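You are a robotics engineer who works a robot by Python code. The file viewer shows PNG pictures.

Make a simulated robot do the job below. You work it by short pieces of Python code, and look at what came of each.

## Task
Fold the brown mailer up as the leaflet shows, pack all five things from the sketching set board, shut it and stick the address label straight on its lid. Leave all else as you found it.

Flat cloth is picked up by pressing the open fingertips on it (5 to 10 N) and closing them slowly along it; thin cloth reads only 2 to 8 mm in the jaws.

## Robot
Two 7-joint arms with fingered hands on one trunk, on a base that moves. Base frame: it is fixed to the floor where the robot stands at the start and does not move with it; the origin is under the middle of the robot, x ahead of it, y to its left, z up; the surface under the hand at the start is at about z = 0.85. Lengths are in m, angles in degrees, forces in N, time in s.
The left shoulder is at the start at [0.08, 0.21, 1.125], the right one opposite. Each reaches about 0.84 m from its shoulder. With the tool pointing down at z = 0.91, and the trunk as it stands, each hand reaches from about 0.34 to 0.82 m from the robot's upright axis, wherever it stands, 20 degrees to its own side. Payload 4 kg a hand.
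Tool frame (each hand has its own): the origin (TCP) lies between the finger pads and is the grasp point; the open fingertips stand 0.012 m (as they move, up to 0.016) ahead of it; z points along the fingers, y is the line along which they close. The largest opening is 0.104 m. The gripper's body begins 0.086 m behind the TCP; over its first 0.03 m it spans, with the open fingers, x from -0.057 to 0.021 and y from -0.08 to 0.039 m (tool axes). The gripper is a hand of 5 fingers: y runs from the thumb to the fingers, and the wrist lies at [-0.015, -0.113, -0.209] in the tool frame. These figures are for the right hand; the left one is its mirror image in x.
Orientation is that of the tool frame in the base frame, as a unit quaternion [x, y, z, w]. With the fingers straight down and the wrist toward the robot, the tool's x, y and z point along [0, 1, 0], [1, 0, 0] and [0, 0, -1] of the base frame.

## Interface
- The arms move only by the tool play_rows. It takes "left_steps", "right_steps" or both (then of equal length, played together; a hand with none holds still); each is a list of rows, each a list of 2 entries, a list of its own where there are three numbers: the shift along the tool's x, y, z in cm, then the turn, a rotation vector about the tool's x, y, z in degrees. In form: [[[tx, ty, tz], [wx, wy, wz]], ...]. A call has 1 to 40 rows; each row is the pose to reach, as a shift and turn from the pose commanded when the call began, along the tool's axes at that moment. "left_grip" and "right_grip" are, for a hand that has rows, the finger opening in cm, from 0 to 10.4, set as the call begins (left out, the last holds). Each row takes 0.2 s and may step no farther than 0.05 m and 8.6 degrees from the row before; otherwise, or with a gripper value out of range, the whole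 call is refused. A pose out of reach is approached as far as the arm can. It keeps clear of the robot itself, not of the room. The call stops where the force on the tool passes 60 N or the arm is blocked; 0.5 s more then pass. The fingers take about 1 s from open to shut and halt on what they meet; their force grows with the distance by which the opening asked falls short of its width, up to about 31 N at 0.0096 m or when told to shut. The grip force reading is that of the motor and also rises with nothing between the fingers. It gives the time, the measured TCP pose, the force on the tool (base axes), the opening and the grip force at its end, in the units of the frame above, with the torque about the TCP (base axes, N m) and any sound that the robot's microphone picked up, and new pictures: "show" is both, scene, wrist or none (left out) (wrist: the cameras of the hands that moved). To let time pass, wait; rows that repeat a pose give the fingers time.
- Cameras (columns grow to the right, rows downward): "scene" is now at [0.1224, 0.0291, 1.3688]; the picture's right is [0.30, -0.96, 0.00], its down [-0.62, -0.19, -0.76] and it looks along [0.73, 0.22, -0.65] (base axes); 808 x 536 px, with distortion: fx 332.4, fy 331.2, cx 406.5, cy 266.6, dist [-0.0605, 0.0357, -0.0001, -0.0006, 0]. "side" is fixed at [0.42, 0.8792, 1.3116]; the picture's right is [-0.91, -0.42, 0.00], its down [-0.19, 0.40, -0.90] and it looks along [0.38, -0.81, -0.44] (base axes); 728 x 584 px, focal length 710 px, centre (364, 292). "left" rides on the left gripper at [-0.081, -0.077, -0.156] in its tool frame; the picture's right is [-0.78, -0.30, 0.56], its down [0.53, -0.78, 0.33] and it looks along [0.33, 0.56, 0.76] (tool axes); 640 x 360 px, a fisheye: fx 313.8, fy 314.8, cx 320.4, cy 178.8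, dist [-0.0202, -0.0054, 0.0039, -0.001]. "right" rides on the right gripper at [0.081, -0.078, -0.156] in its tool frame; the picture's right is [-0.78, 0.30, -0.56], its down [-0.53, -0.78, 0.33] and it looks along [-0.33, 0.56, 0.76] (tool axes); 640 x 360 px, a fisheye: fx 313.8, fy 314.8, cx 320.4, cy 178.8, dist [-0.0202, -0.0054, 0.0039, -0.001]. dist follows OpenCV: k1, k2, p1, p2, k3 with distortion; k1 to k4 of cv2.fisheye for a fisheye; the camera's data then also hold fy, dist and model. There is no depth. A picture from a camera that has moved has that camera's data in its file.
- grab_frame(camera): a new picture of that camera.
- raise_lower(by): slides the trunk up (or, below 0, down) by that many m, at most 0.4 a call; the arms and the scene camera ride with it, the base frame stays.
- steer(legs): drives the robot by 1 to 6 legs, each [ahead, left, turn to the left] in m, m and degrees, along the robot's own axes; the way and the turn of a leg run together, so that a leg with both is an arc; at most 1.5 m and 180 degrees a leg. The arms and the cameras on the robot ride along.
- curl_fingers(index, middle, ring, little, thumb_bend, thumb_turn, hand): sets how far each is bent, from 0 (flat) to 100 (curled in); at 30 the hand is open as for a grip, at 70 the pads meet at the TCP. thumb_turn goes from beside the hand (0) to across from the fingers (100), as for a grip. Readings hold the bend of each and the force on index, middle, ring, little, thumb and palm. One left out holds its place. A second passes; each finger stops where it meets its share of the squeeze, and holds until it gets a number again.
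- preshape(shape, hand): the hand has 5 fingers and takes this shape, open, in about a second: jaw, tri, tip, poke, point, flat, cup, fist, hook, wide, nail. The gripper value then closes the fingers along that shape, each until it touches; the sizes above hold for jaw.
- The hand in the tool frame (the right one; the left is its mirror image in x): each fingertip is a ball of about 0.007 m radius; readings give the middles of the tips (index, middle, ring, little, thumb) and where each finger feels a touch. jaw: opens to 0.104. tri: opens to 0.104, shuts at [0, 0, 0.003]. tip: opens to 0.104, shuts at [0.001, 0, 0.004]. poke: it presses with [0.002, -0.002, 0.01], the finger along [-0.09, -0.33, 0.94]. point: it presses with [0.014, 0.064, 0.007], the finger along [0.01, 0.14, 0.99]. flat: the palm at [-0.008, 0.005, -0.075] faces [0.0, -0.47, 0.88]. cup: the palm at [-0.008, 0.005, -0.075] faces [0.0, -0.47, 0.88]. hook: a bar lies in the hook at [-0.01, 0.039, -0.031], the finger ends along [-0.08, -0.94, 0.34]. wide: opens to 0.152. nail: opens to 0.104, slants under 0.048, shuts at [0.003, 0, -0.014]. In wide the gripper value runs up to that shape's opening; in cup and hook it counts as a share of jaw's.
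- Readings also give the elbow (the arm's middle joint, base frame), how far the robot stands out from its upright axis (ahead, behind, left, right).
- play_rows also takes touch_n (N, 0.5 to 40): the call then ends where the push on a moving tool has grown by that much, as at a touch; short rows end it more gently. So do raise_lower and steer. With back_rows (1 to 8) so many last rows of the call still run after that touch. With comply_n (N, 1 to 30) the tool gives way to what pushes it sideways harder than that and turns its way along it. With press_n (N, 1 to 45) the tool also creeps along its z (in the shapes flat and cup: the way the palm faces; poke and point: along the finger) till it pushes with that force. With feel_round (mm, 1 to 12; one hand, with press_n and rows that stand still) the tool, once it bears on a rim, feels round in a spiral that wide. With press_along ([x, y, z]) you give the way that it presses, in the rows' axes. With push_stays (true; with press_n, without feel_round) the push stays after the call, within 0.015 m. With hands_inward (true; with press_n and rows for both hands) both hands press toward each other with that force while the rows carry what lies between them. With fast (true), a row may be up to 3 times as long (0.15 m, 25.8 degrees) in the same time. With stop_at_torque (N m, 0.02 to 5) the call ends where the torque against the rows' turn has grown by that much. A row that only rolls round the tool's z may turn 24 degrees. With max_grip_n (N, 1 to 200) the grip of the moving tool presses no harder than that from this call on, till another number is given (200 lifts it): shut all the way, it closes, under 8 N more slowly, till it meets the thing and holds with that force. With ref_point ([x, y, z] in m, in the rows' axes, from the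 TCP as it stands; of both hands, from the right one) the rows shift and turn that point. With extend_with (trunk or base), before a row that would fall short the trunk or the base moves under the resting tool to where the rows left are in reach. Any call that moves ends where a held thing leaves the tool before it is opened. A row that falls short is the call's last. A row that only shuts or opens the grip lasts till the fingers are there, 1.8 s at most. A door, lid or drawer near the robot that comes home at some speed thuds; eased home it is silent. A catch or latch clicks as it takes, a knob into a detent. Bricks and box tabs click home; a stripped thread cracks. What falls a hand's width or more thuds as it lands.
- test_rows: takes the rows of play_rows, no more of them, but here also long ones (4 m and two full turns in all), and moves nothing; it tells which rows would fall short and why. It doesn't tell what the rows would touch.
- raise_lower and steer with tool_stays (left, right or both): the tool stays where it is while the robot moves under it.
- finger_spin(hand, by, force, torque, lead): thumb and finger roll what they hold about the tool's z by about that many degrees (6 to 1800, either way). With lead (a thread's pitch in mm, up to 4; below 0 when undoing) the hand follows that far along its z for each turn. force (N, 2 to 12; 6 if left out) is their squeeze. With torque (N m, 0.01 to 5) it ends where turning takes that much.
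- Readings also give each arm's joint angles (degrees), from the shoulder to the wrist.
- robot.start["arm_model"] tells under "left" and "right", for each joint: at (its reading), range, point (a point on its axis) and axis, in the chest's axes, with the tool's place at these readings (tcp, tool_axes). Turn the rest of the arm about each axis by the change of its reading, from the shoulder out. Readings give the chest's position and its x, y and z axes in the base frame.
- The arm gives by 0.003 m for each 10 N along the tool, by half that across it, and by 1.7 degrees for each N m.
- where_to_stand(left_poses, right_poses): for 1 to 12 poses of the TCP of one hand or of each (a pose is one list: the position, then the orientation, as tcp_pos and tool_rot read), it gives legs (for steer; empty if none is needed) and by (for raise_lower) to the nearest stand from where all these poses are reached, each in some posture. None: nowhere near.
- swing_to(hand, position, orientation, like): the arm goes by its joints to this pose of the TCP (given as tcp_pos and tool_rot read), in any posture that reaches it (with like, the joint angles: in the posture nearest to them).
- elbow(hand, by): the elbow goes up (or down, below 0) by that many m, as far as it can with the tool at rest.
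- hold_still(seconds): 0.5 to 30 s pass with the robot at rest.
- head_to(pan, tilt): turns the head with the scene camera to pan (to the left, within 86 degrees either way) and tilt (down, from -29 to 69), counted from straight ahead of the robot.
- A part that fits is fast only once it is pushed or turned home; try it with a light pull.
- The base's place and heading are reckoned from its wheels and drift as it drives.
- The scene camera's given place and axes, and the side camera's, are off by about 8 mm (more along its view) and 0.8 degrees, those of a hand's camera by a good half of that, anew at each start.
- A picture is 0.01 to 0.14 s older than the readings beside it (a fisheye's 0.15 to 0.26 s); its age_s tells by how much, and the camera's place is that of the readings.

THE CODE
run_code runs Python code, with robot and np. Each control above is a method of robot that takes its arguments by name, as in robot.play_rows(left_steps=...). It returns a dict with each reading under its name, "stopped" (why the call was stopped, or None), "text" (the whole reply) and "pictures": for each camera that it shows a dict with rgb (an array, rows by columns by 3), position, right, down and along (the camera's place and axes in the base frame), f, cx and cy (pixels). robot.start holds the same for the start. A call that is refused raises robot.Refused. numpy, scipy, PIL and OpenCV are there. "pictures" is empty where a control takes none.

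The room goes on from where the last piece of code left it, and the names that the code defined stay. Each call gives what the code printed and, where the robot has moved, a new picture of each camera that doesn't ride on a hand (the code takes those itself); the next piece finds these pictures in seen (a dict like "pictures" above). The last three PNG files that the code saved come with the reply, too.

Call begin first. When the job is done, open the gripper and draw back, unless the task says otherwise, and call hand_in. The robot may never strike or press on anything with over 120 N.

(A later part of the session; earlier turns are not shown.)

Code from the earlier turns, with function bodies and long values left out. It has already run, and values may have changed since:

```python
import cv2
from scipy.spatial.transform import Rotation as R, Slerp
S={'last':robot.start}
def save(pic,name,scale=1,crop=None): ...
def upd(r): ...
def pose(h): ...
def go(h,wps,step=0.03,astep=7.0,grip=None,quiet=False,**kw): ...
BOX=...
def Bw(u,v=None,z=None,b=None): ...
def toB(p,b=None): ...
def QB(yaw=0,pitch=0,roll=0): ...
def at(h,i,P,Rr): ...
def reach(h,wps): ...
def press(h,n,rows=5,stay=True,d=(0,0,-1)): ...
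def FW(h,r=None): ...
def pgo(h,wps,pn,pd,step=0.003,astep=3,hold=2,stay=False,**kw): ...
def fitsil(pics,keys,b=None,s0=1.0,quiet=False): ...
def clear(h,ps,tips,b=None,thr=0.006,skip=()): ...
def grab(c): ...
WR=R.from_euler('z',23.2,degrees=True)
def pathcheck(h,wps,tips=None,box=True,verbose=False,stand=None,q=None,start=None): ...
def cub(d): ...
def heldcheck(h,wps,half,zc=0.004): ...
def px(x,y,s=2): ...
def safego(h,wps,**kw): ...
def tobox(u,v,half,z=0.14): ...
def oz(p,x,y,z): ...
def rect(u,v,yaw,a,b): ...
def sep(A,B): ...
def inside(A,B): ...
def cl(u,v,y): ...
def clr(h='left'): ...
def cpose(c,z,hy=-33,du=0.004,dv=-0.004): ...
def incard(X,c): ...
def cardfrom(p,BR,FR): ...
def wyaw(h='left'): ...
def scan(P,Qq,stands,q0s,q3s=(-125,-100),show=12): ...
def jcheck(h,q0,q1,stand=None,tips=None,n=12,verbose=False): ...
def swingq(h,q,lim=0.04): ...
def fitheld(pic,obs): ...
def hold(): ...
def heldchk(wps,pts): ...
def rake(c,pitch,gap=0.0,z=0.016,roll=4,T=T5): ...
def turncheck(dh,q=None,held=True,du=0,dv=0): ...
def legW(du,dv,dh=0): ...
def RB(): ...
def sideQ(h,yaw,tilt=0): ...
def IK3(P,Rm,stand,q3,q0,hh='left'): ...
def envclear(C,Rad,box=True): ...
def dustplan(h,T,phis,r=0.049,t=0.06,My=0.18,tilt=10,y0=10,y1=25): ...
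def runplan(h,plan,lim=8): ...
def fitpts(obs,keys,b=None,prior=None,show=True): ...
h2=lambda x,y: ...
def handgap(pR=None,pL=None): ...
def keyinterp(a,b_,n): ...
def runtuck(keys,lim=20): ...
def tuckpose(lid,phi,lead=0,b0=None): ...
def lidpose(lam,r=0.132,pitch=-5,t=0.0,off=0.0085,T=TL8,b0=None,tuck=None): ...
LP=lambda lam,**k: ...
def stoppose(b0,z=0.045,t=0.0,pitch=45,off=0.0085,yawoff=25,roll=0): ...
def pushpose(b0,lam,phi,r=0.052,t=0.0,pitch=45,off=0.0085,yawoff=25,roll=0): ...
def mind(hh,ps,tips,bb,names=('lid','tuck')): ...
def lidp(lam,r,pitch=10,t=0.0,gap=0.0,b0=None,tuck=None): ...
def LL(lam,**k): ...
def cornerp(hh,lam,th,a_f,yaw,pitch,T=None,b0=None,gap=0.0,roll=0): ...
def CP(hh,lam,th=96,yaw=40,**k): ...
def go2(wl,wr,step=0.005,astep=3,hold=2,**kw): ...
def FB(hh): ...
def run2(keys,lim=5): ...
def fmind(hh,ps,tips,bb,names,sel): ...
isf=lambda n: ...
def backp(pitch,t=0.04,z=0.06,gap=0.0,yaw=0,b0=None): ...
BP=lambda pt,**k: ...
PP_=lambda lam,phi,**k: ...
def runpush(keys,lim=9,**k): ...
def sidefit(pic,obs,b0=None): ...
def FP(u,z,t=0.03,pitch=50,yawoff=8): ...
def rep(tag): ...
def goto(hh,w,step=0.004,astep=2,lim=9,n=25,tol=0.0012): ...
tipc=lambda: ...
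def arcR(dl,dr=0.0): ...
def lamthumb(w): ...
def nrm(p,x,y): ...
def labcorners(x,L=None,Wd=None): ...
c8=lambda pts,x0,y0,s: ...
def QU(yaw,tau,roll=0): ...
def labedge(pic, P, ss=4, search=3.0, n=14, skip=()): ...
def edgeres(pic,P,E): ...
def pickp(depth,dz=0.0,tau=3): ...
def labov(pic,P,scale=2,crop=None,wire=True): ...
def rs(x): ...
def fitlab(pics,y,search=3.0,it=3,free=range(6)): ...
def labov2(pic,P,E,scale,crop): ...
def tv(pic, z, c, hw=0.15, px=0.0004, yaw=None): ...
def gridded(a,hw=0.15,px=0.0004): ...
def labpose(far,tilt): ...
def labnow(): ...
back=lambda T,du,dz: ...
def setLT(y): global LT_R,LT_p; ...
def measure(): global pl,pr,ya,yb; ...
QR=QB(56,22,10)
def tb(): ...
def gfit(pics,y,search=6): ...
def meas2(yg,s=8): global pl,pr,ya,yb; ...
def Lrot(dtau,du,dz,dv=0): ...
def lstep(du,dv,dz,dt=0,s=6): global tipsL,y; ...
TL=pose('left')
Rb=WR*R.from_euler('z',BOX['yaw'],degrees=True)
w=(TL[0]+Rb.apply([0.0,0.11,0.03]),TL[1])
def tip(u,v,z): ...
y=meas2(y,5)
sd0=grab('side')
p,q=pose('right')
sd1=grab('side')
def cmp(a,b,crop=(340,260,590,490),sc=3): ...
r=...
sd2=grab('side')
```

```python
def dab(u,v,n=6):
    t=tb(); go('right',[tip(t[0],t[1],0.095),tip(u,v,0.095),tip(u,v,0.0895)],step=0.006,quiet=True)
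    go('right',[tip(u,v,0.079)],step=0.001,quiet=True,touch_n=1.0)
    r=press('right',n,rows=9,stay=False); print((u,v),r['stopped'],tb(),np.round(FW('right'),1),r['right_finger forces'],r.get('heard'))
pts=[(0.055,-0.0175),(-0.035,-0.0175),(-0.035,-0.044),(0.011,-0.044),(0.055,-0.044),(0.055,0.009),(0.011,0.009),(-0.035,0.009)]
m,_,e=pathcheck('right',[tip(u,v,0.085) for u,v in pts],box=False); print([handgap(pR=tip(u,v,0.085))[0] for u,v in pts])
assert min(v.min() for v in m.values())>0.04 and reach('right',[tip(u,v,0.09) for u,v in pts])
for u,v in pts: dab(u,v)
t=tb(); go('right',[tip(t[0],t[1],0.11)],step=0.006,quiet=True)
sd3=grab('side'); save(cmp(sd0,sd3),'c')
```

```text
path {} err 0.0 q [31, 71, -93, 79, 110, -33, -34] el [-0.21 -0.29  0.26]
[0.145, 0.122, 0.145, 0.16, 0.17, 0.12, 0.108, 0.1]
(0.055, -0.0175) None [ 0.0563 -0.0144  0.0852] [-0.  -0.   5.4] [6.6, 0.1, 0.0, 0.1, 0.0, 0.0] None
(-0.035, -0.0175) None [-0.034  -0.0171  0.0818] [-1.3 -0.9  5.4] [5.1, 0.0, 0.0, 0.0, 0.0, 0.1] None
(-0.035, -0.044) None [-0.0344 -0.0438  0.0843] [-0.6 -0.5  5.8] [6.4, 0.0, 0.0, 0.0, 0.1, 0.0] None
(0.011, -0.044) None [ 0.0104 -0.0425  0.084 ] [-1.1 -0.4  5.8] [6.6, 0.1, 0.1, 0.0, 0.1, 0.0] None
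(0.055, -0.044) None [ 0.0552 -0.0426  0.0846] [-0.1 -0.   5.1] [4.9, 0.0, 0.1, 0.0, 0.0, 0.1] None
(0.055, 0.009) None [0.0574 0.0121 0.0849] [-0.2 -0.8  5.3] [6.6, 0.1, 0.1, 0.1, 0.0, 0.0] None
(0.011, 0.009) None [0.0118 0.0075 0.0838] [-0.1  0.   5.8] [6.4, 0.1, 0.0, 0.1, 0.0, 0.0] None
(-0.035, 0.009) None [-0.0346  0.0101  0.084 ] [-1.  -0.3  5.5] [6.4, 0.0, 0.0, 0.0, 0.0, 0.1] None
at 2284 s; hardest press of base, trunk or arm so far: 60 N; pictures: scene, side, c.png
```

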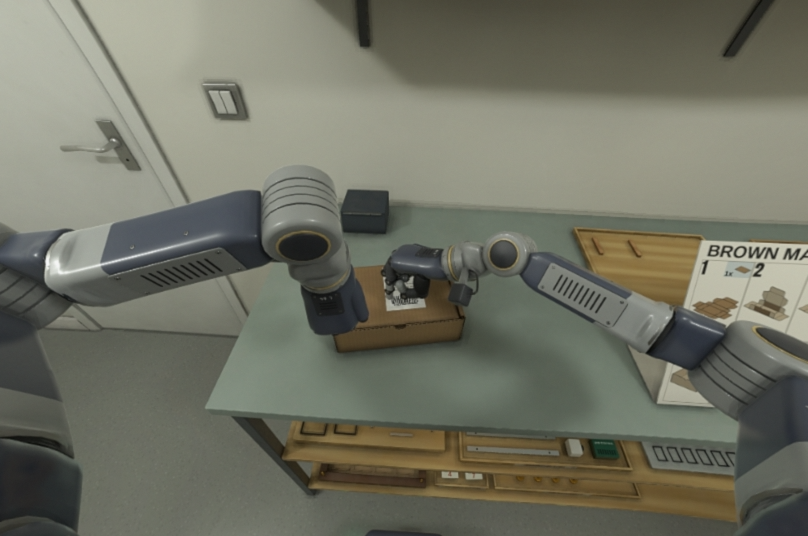

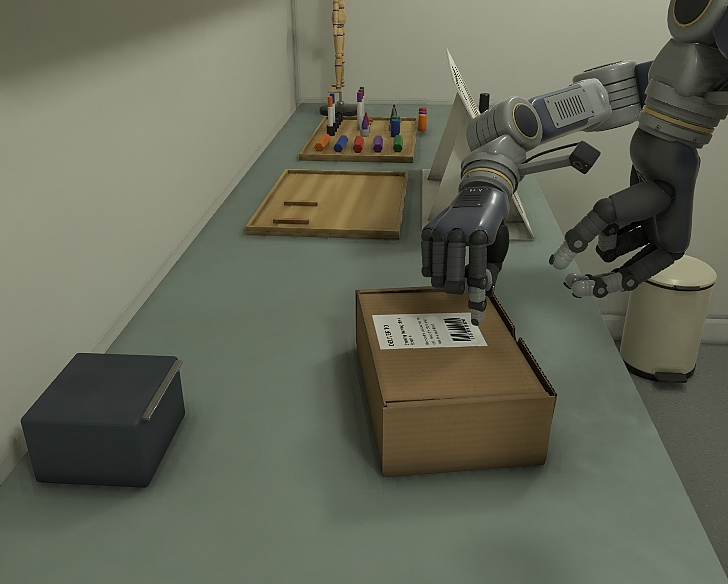

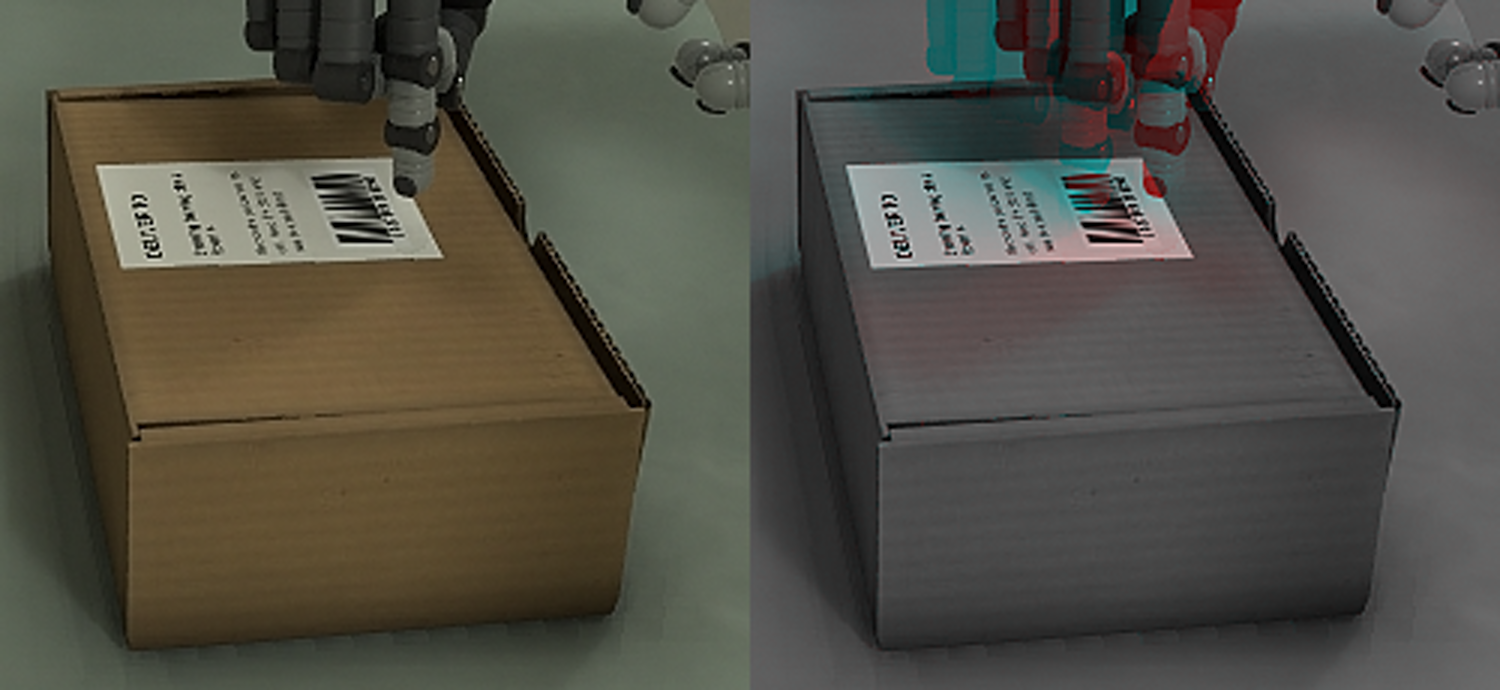

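```python
safego('right',[tip(-0.03,-0.06,0.15)],box=False,step=0.012)
upd(robot.preshape(shape='point',hand='right')); upd(robot.hold_still(seconds=2.0))
PT=np.array(S['last']['right_fingertips']); print(PT)
def tip2(u,v,z): return at('right',PT[0],Bw(u,v,z),QR)
A=tip2(-0.015,-0.0175,0.085)
print(clear('right',A,PT,thr=0.03),handgap(pR=A))
pathcheck('right',[tip2(-0.015,-0.0175,0.12),A,tip2(-0.035,-0.0175,0.085)],box=False); print(tb())
```

```text
path {} err 0.0 q [39, 73, -81, 81, 111, -48, -36] el [-0.23 -0.32  0.27]
 at [0.0464 0.0525 0.1525] [40, 73, -82, 81, 112, -47, -36]  
[[ 0.0137  0.0629  0.0004]
 [-0.0092 -0.0072 -0.0564]
 [-0.0253 -0.0102 -0.062 ]
 [-0.0369 -0.0093 -0.0668]
 [ 0.018   0.0306 -0.027 ]]
['front/thumb1:20', 'lid/index3:1', 'tuck/thumb2:19', 'eFR/ring2:12', 'dR/ring2:9', 'sR/ring2:11', 'tR/ring2:7', 'iR/ring2:7'] (0.152, 'middle3', 'index2')
path {} err 0.0 q [46, 61, -89, 82, 108, -43, -46] el [-0.27 -0.33  0.21]
[-0.0042 -0.01    0.1779]
at 2290 s; hardest press of base, trunk or arm so far: 60 N; pictures: scene, side
```

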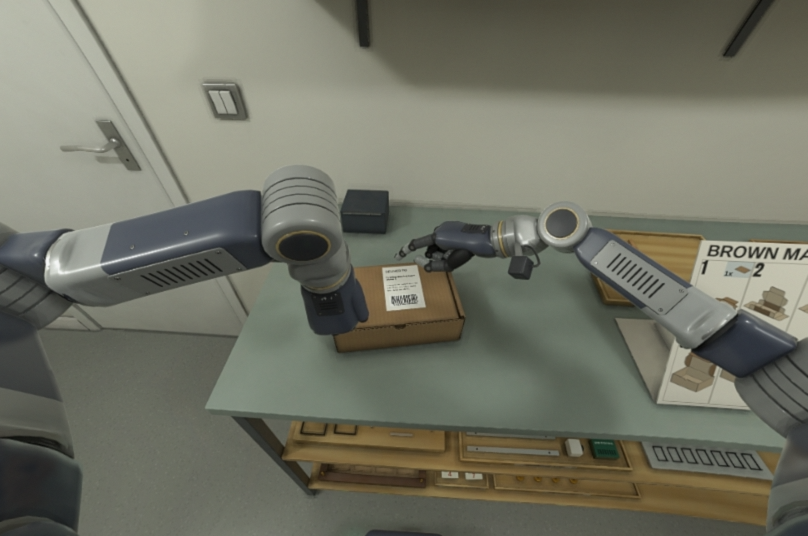

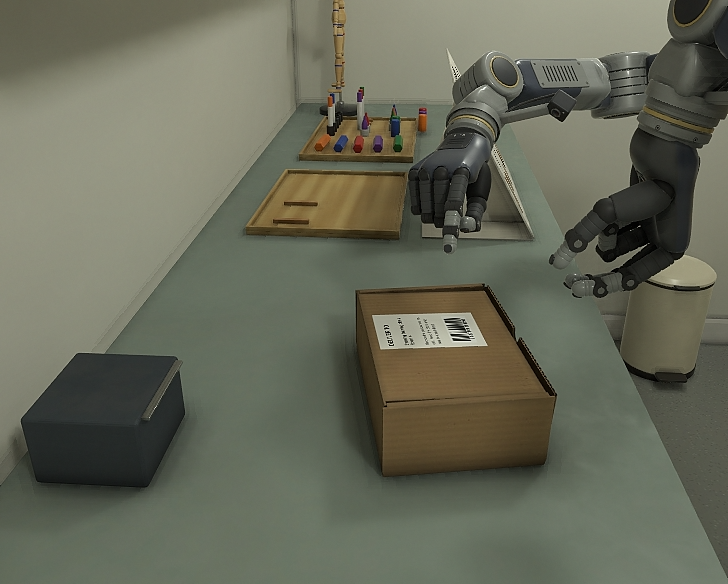

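```python
QR2=QB(56,13,10)
def tip2(u,v,z): return at('right',PT[0],Bw(u,v,z),QR2)
A=tip2(-0.012,-0.0175,0.085); print(clear('right',A,PT,thr=0.035))
safego('right',[tip2(-0.012,-0.0175,0.13),tip2(-0.012,-0.0175,0.096)],box=False,step=0.01)
go('right',[tip2(-0.012,-0.0175,0.079)],step=0.001,quiet=True,touch_n=1.0)
r=press('right',2.5,rows=8,stay=False); print(tb(),np.round(FW('right'),2),r['right_finger forces'],r.get('right_touch'))
sd4=grab('side')
for k in range(4):
    p,q=pose('right'); r=pgo('right',[(p+Rb.apply([-0.004,0,0]),q)],2.5,(0,0,-1),step=0.001,hold=3)
    print(k,r['stopped'],tb(),np.round(FW('right'),2),r['right_finger forces'],r.get('right_touch',[None])[0],r.get('heard'))
    sd5=grab('side')
    if np.abs(sd5['rgb'][310:350,368:400].astype(float).mean(2)-sd4['rgb'][310:350,368:400].astype(float).mean(2)).mean()>12: print('label end moved'); break
save(cmp(sd4,sd5),'c')
```

```text
['front/thumb2:34', 'lid/index3:1', 'tuck/thumb2:30', 'eFR/ring2:26', 'dR/ring2:21', 'sR/ring2:23', 'tR/ring2:20', 'iR/ring2:20']
path {} err 0.0 q [37, 71, -88, 76, 108, -49, -38] el [-0.22 -0.31  0.26]
 at [0.0392 0.04   0.0808] [37, 71, -88, 77, 107, -49, -37]  
[-0.0119 -0.0164  0.0812] [-0.06  0.01  2.14] [2.8, 0.1, 0.0, 0.0, 0.1, 0.0] [[0.0124, 0.0615, 0.0045], None, None, None, None]
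0 None [-0.0171 -0.0171  0.0832] [0.69 0.39 2.5 ] [2.3, 0.0, 0.0, 0.0, 0.1, 0.0] [0.0132, 0.061, 0.0051] None
1 None [-0.0195 -0.0147  0.0821] [ 0.72 -0.43  2.52] [2.4, 0.1, 0.0, 0.0, 0.0, 0.0] [0.0129, 0.0622, 0.005] None
2 None [-0.0241 -0.0162  0.0812] [0.64 0.22 2.77] [2.8, 0.0, 0.0, 0.0, 0.0, 0.1] [0.0132, 0.0608, 0.0042] None
3 None [-0.0279 -0.0169  0.0816] [0.66 0.2  2.61] [3.0, 0.1, 0.0, 0.1, 0.0, 0.0] [0.0133, 0.0614, 0.0053] None
at 2305 s; hardest press of base, trunk or arm so far: 60 N; pictures: scene, side, c.png
```

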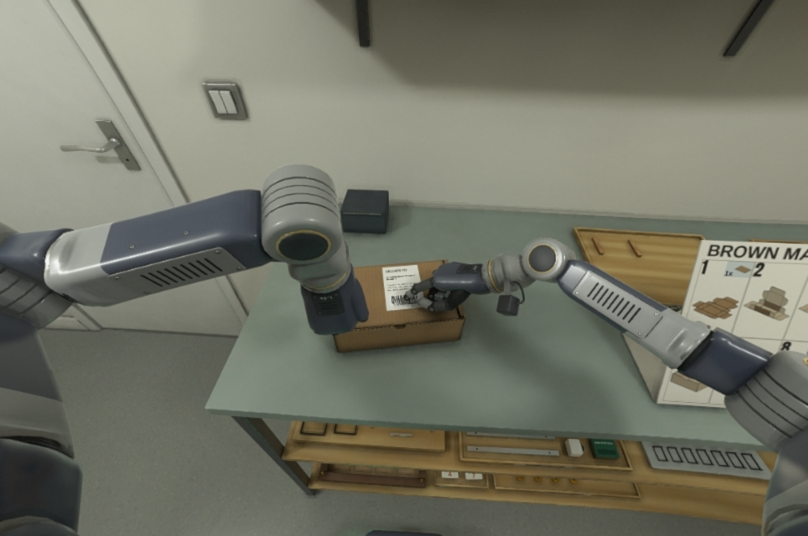

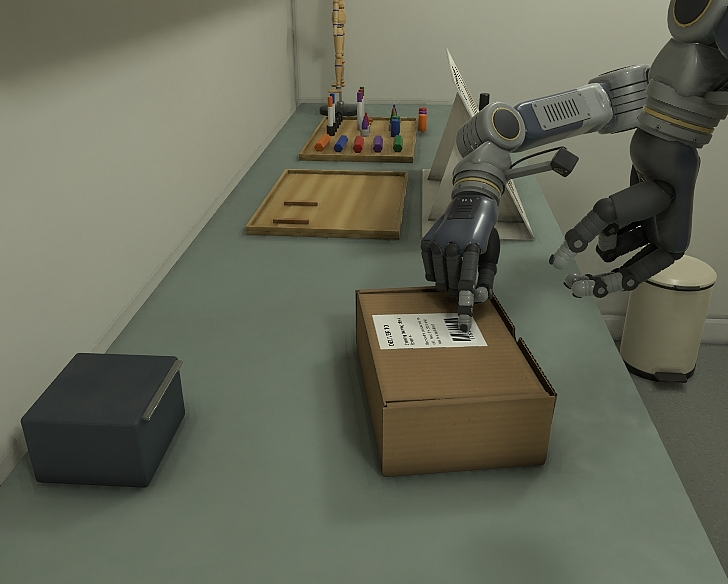

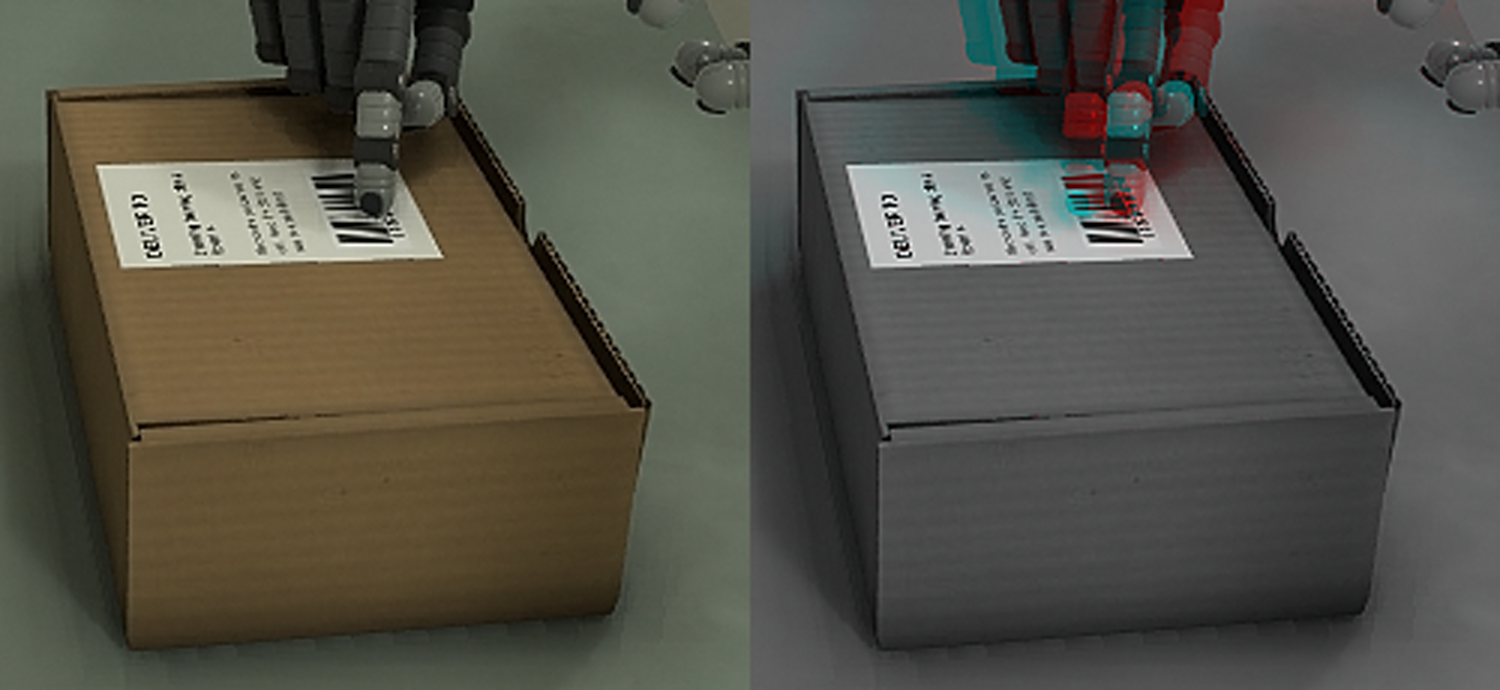

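```python
t=tb(); go('right',[tip2(t[0],t[1],0.10)],step=0.005,quiet=True)
safego('right',[tip(-0.01,-0.07,0.15)],box=False,step=0.012)
upd(robot.preshape(shape='poke',hand='right')); upd(robot.hold_still(seconds=2.0)); print(S['last']['right_fingertips'][0])
QR3=QB(70,12,5)
def tip3(u,v,z): return at('right',[0.002,-0.0005,0.003],Bw(u,v,z),QR3)
print(clear('right',tip3(0.011,-0.068,0.085),S['last']['right_fingertips'],thr=0.03))
safego('right',[tip3(0.011,-0.068,0.12),tip3(0.011,-0.068,0.094)],box=False,step=0.01)
go('right',[tip3(0.011,-0.068,0.079)],step=0.001,quiet=True,touch_n=0.9)
r=press('right',1.2,rows=6,stay=False); print(tb(),np.round(FW('right'),2),r['right_finger forces'],r.get('right_touch'))
sd6=grab('side')
for k in range(8):
    p,q=pose('right'); r=pgo('right',[(p+Rb.apply([0,0.0025,0]),q)],1.2,(0,0,-1),step=0.0008,hold=3)
    tt=r.get('right_touch',[None])[0]; p,q=pose('right')
    print(k,r['stopped'],tb(),np.round(FW('right'),2),r['right_finger forces'][0],tt,None if tt is None else np.round(toB(p+q.apply(tt)),4),r.get('heard'))
    sd7=grab('side')
    if np.abs(sd7['rgb'][340:356,380:490].astype(float).mean(2)-sd6['rgb'][340:356,380:490].astype(float).mean(2)).mean()>12: print('label moved?'); break
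save(cmp(sd6,sd7),'c')
```

```text
path {} err 0.0 q [36, 72, -78, 75, 112, -51, -39] el [-0.22 -0.31  0.26]
 at [0.0666 0.0458 0.1553] [37, 72, -78, 76, 110, -50, -37]  
[0.0034, -0.0007, 0.0029]
['lid/index3:1']
path {} err 0.0 q [22, 74, -78, 53, 114, -64, -59] el [-0.18 -0.26  0.27]
 at [0.0883 0.0491 0.0964] [23, 74, -78, 54, 113, -64, -59]  
[ 0.0135 -0.0654  0.0847] [-0.32 -0.05  1.41] [1.2, 0.0, 0.0, 0.0, 0.0, 0.1] [[0.0018, 0.0031, 0.0111], None, None, None, None]
0 None [ 0.012  -0.0629  0.0832] [-0.09 -0.74  2.29] 1.8 [0.0019, 0.0054, 0.0115] [ 0.0133 -0.0577  0.0761] None
1 None [ 0.0117 -0.0602  0.0836] [ 0.32 -0.37  0.88] 1.5 [-0.0001, 0.0031, 0.0106] [ 0.0151 -0.058   0.0764] None
label moved?
at 2322 s; hardest press of base, trunk or arm so far: 60 N; pictures: scene, side, c.png
```

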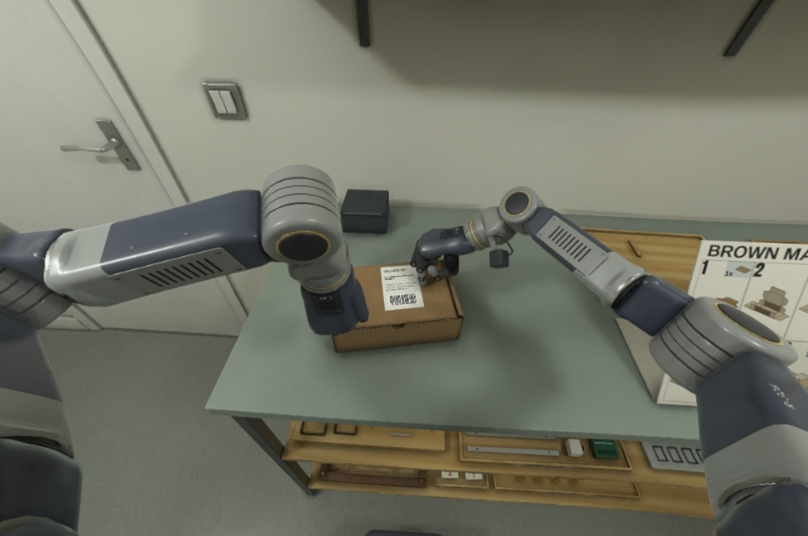

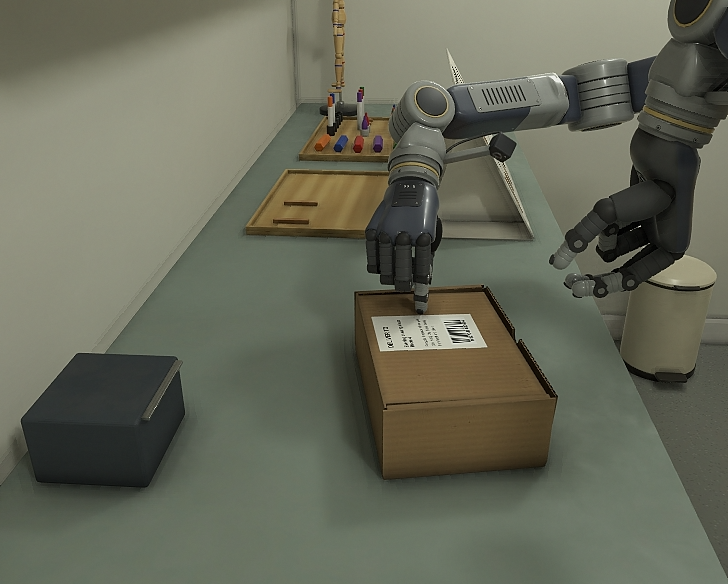

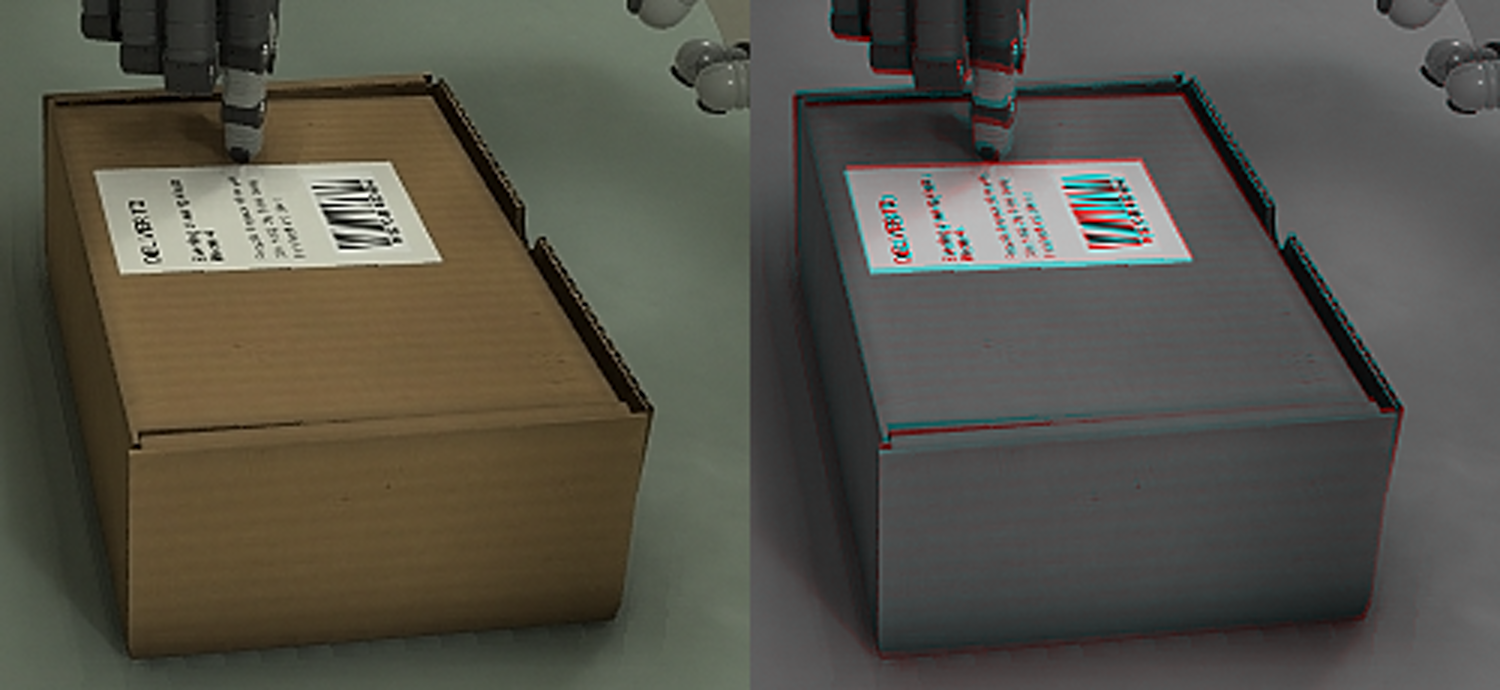

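```python
t=tb(); go('right',[tip3(t[0],t[1]-0.003,0.105)],step=0.004,quiet=True); upd(robot.hold_still(seconds=0.5))
pl,pr=grab('left'),grab('right'); fitsil([pl,pr],['u','v','yaw'])
Rb=WR*R.from_euler('z',BOX['yaw'],degrees=True)
tipsL=np.array(S['last']['left_fingertips']); print(tipsL)
def ltip(u,v,z,tau=52): return at('left',tipsL[:2].mean(0),Bw(u,v,z),QU(BOX['yaw'],tau))
for tau in (45,52,60):
    A=ltip(-0.02,0.075,0.085,tau); print(tau,clear('left',A,tipsL,thr=0.02),handgap(pL=A,pR=tip3(0.011,-0.04,0.085)))
    pathcheck('left',[ltip(-0.02,0.075,0.13,tau),A],box=False)
save(np.hstack([gridded(tv(pl,0.079,(0,0))),gridded(tv(pr,0.079,(0,0)))]),'a')
```

```text
sil {'u': 0.068, 'v': 0.1185, 'yaw': 7.2}
[[-0.0056  0.0098  0.0041]
 [ 0.0107  0.0097  0.0039]
 [ 0.0254 -0.0037 -0.0649]
 [ 0.0356 -0.005  -0.0713]
 [ 0.0017 -0.0213  0.0032]]
45 ['front/middle1:18', 'lid/middle2:1', 'tuck/middle1:15'] (0.081, 'little2', 'index1')
path {} err 0.0 q [28, 82, -88, 88, 74, -89, -110] el [-0.14  0.45  0.31]
52 ['lid/index3:2'] (0.077, 'little2', 'index1')
path {} err 0.0 q [26, 82, -86, 81, 80, -92, -116] el [-0.14  0.44  0.31]
60 ['lid/index3:2'] (0.071, 'palm', 'palm')
path {} err 0.0 q [23, 82, -84, 72, 87, -96, -121] el [-0.13  0.42  0.31]
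at 2324 s; hardest press of base, trunk or arm so far: 60 N; pictures: scene, side, a.png
```

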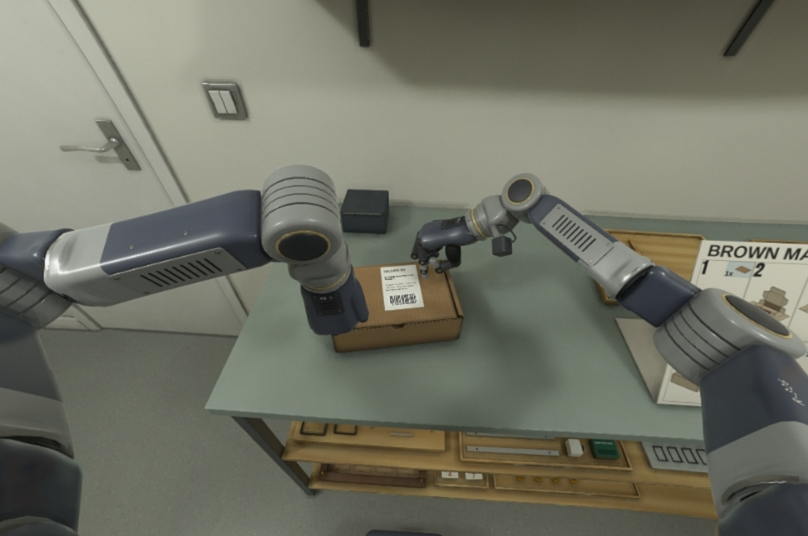

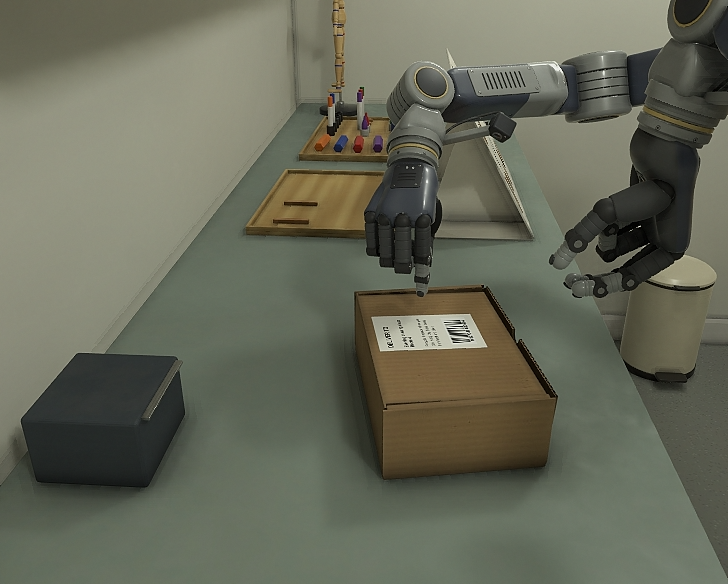

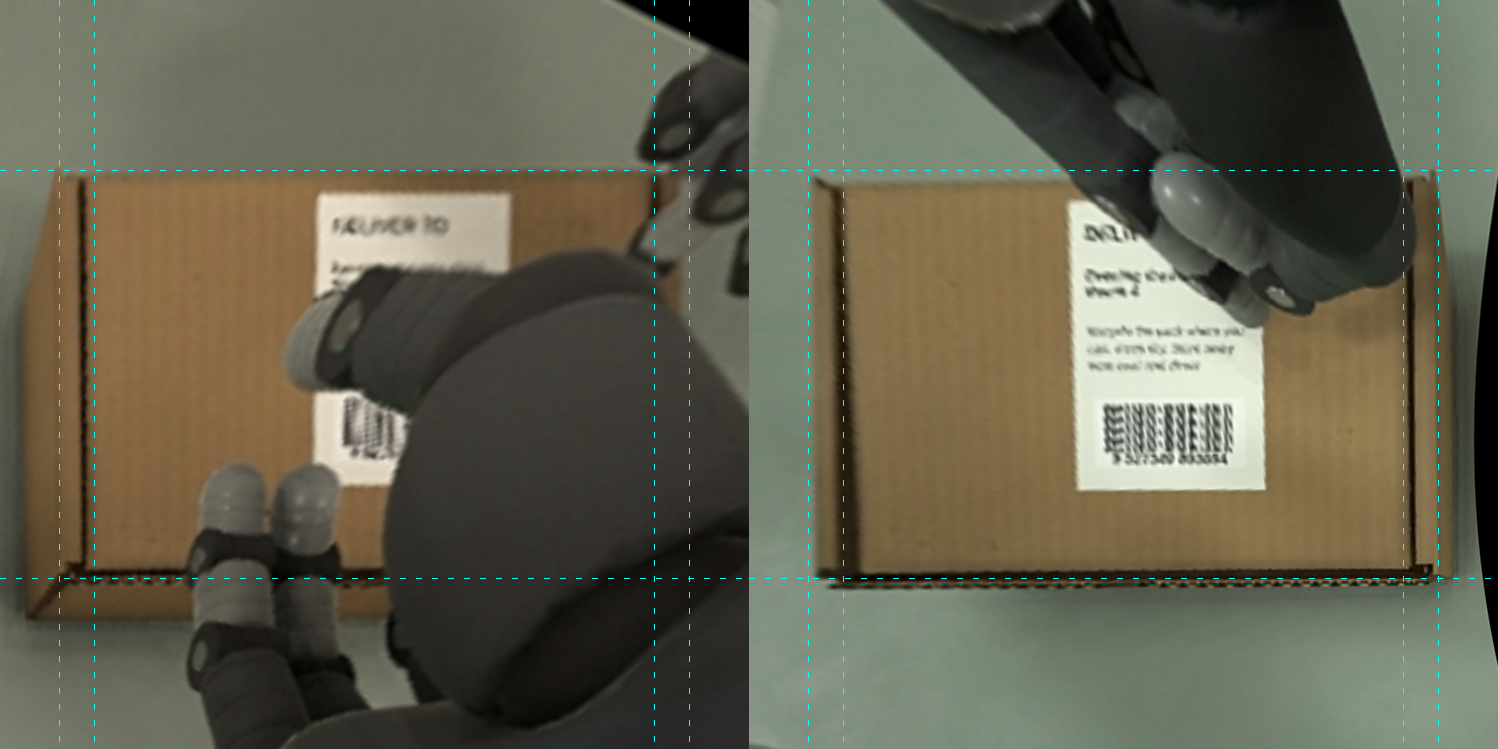

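```python
print([j['range'] for j in robot.start['arm_model']['left']['joints']] if 'joints' in robot.start['arm_model']['left'] else robot.start['arm_model']['left'].keys())
safego('left',[ltip(-0.03,0.075,0.14,50),ltip(-0.02,0.075,0.10,50)],box=False,step=0.012)
r=go('left',[ltip(-0.02,0.075,0.079,50)],step=0.001,quiet=True,touch_n=1.0); print(r['stopped'])
r=press('left',4,rows=10,stay=True); p,q=pose('left')
print(np.round(FW('left'),2),r['left_finger forces'],[None if t is None else np.round(toB(p+q.apply(t)),4).tolist() for t in r.get('left_touch',[])])
sd8=grab('side'); save(cmp(sd7,sd8),'c')
```

```text
dict_keys(['at', 'range', 'point', 'axis', 'slides', 'tcp', 'tool_axes'])
path {} err 0.0 q [26, 83, -85, 83, 80, -93, -114] el [-0.14  0.44  0.32]
 at [0.0423 0.1933 0.1089] [27, 84, -86, 84, 80, -92, -113]  
stopped in row 16 (left hand): the force on the tool changed by as much as was asked; the commanded pose now lies on the row's line, as far along as the tool got
[-0.33  0.31  3.59] [0.1, 4.9, 0.0, 0.0, 0.1, 0.1] [None, [-0.0376, 0.0666, 0.0762], None, None, None]
at 2332 s; hardest press of base, trunk or arm so far: 60 N; pictures: scene, side, c.png
```

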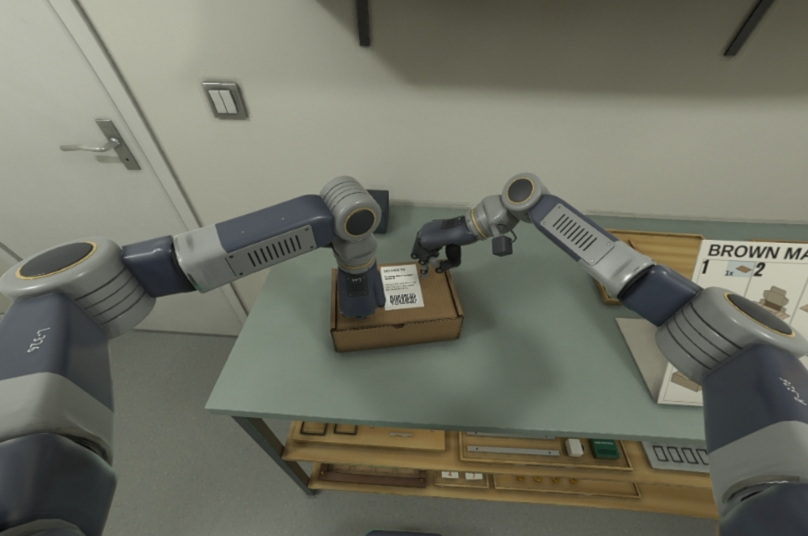

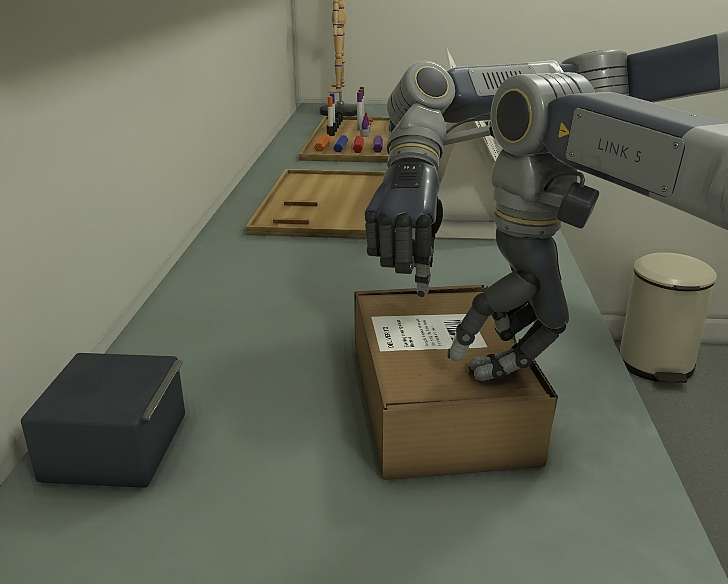

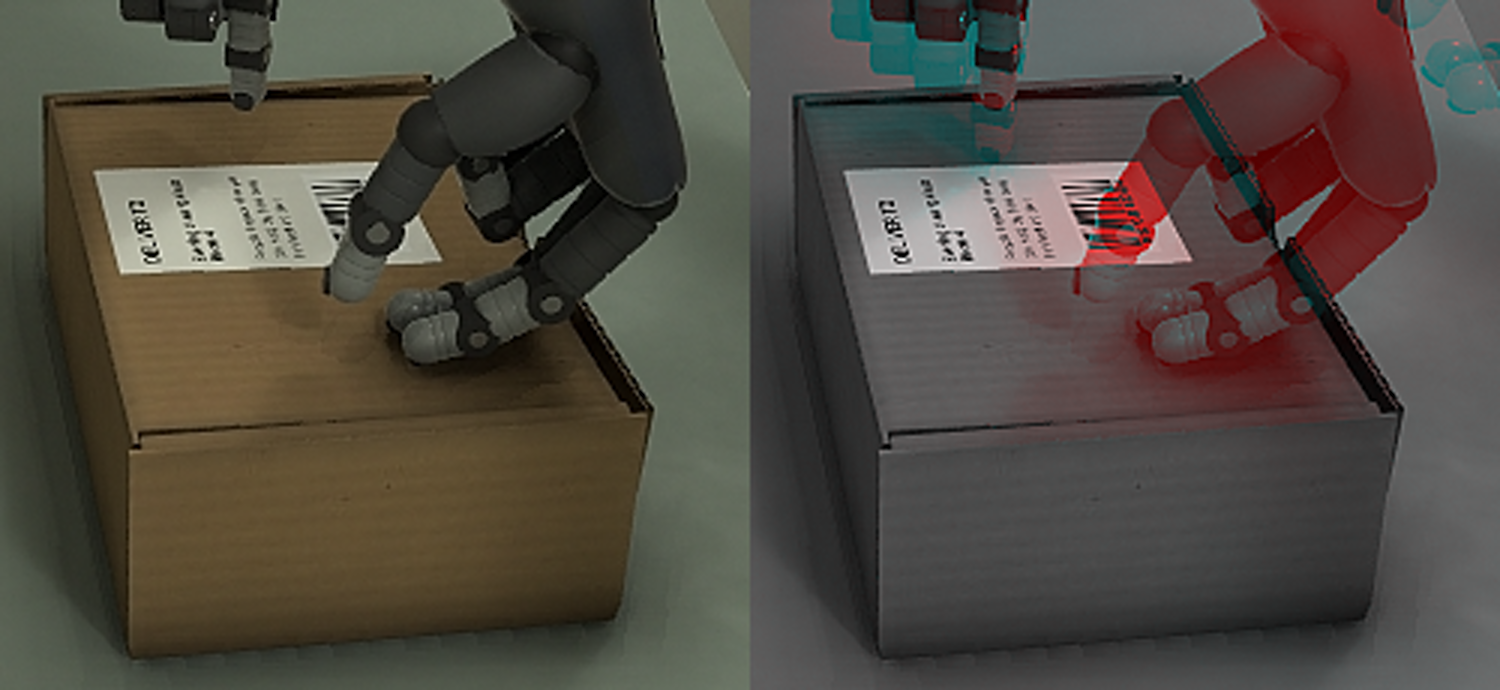

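```python
go('right',[tip3(0.011,-0.069,0.094)],step=0.005,quiet=True)
go('right',[tip3(0.011,-0.069,0.079)],step=0.001,quiet=True,touch_n=0.8)
r=press('right',1.0,rows=6,stay=False); print(tb(),np.round(FW('right'),2),r['right_finger forces'],r.get('right_touch'))
sd8=grab('side')
def chg(a,b,box): x0,y0_,x1,y1=box; A=a['rgb'][y0_:y1,x0:x1].astype(float).mean(2); B=b['rgb'][y0_:y1,x0:x1].astype(float).mean(2); return round(float(np.abs(A-A.mean()-B+B.mean()).mean()),1)
for k in range(9):
    p,q=pose('right'); r=pgo('right',[(p+Rb.apply([0,0.002,0]),q)],1.0,(0,0,-1),step=0.0007,hold=3)
    tt=r.get('right_touch',[None])[0]; p,q=pose('right'); sd9=grab('side'); c1,c2=chg(sd8,sd9,(378,343,440,357)),chg(sd8,sd9,(385,398,440,412))
    print(k,r['stopped'],tb(),np.round(FW('right'),2),r['right_finger forces'][0],None if tt is None else np.round(toB(p+q.apply(tt)),4),'L',np.round(FW('left'),1),'chg label/box',c1,c2,r.get('heard'))
    if c1>9 or np.linalg.norm(FW('right')[:2])>2.5: break
save(cmp(sd8,sd9),'c'); save(grab('right'),'a',4,(230,150,430,300))
```

```text
[ 0.0097 -0.0675  0.0846] [0.19 0.33 0.96] [1.2, 0.0, 0.0, 0.0, 0.0, 0.1] [[0.0011, 0.0024, 0.0098], None, None, None, None]
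0 None [ 0.0104 -0.0656  0.0831] [-0.13 -0.57  2.28] 1.9 [ 0.0122 -0.0624  0.0767] L [0.5 0.2 3.5] chg label/box 0.9 0.9 None
1 None [ 0.0124 -0.063   0.0858] [ 0.34 -0.22  0.83] 1.6 [ 0.0125 -0.0601  0.0788] L [ 0.1 -0.1  4.8] chg label/box 0.9 1.0 None
2 None [ 0.009  -0.0627  0.0838] [ 0.07 -0.3   1.15] 2.9 [ 0.0113 -0.0595  0.0773] L [-0.   1.1  4.3] chg label/box 1.0 0.9 None
3 None [ 0.0104 -0.0605  0.0842] [-0.18 -0.34  1.31] 1.8 [ 0.0105 -0.056   0.0764] L [-0.4  0.5  4. ] chg label/box 1.3 0.9 None
4 None [ 0.01   -0.0589  0.0843] [-0.15 -0.57  1.57] 2.4 [ 0.0099 -0.0534  0.0778] L [0.3 0.4 4.1] chg label/box 2.8 0.9 None
5 None [ 0.0109 -0.0537  0.0859] [0.23 0.34 1.28] 0.9 [ 0.0111 -0.0508  0.0776] L [0.  0.9 4.4] chg label/box 2.8 1.0 None
6 None [ 0.0114 -0.0519  0.0862] [-0.02 -0.24  1.98] 2.7 [ 0.0136 -0.0486  0.0781] L [0.1 0.8 3.8] chg label/box 3.2 0.9 None
7 None [ 0.0105 -0.0536  0.0838] [0.23 0.12 0.82] 1.6 [ 0.0131 -0.0489  0.0777] L [-0.3  0.2  3.9] chg label/box 3.2 0.9 None
8 None [ 0.0099 -0.0496  0.0834] [ 0.14 -0.13  0.59] 0.5 [ 0.0108 -0.0464  0.0777] L [-0.4  0.4  4.3] chg label/box 3.4 1.0 None
at 2352 s; hardest press of base, trunk or arm so far: 60 N; pictures: scene, side, c.png, a.png
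```

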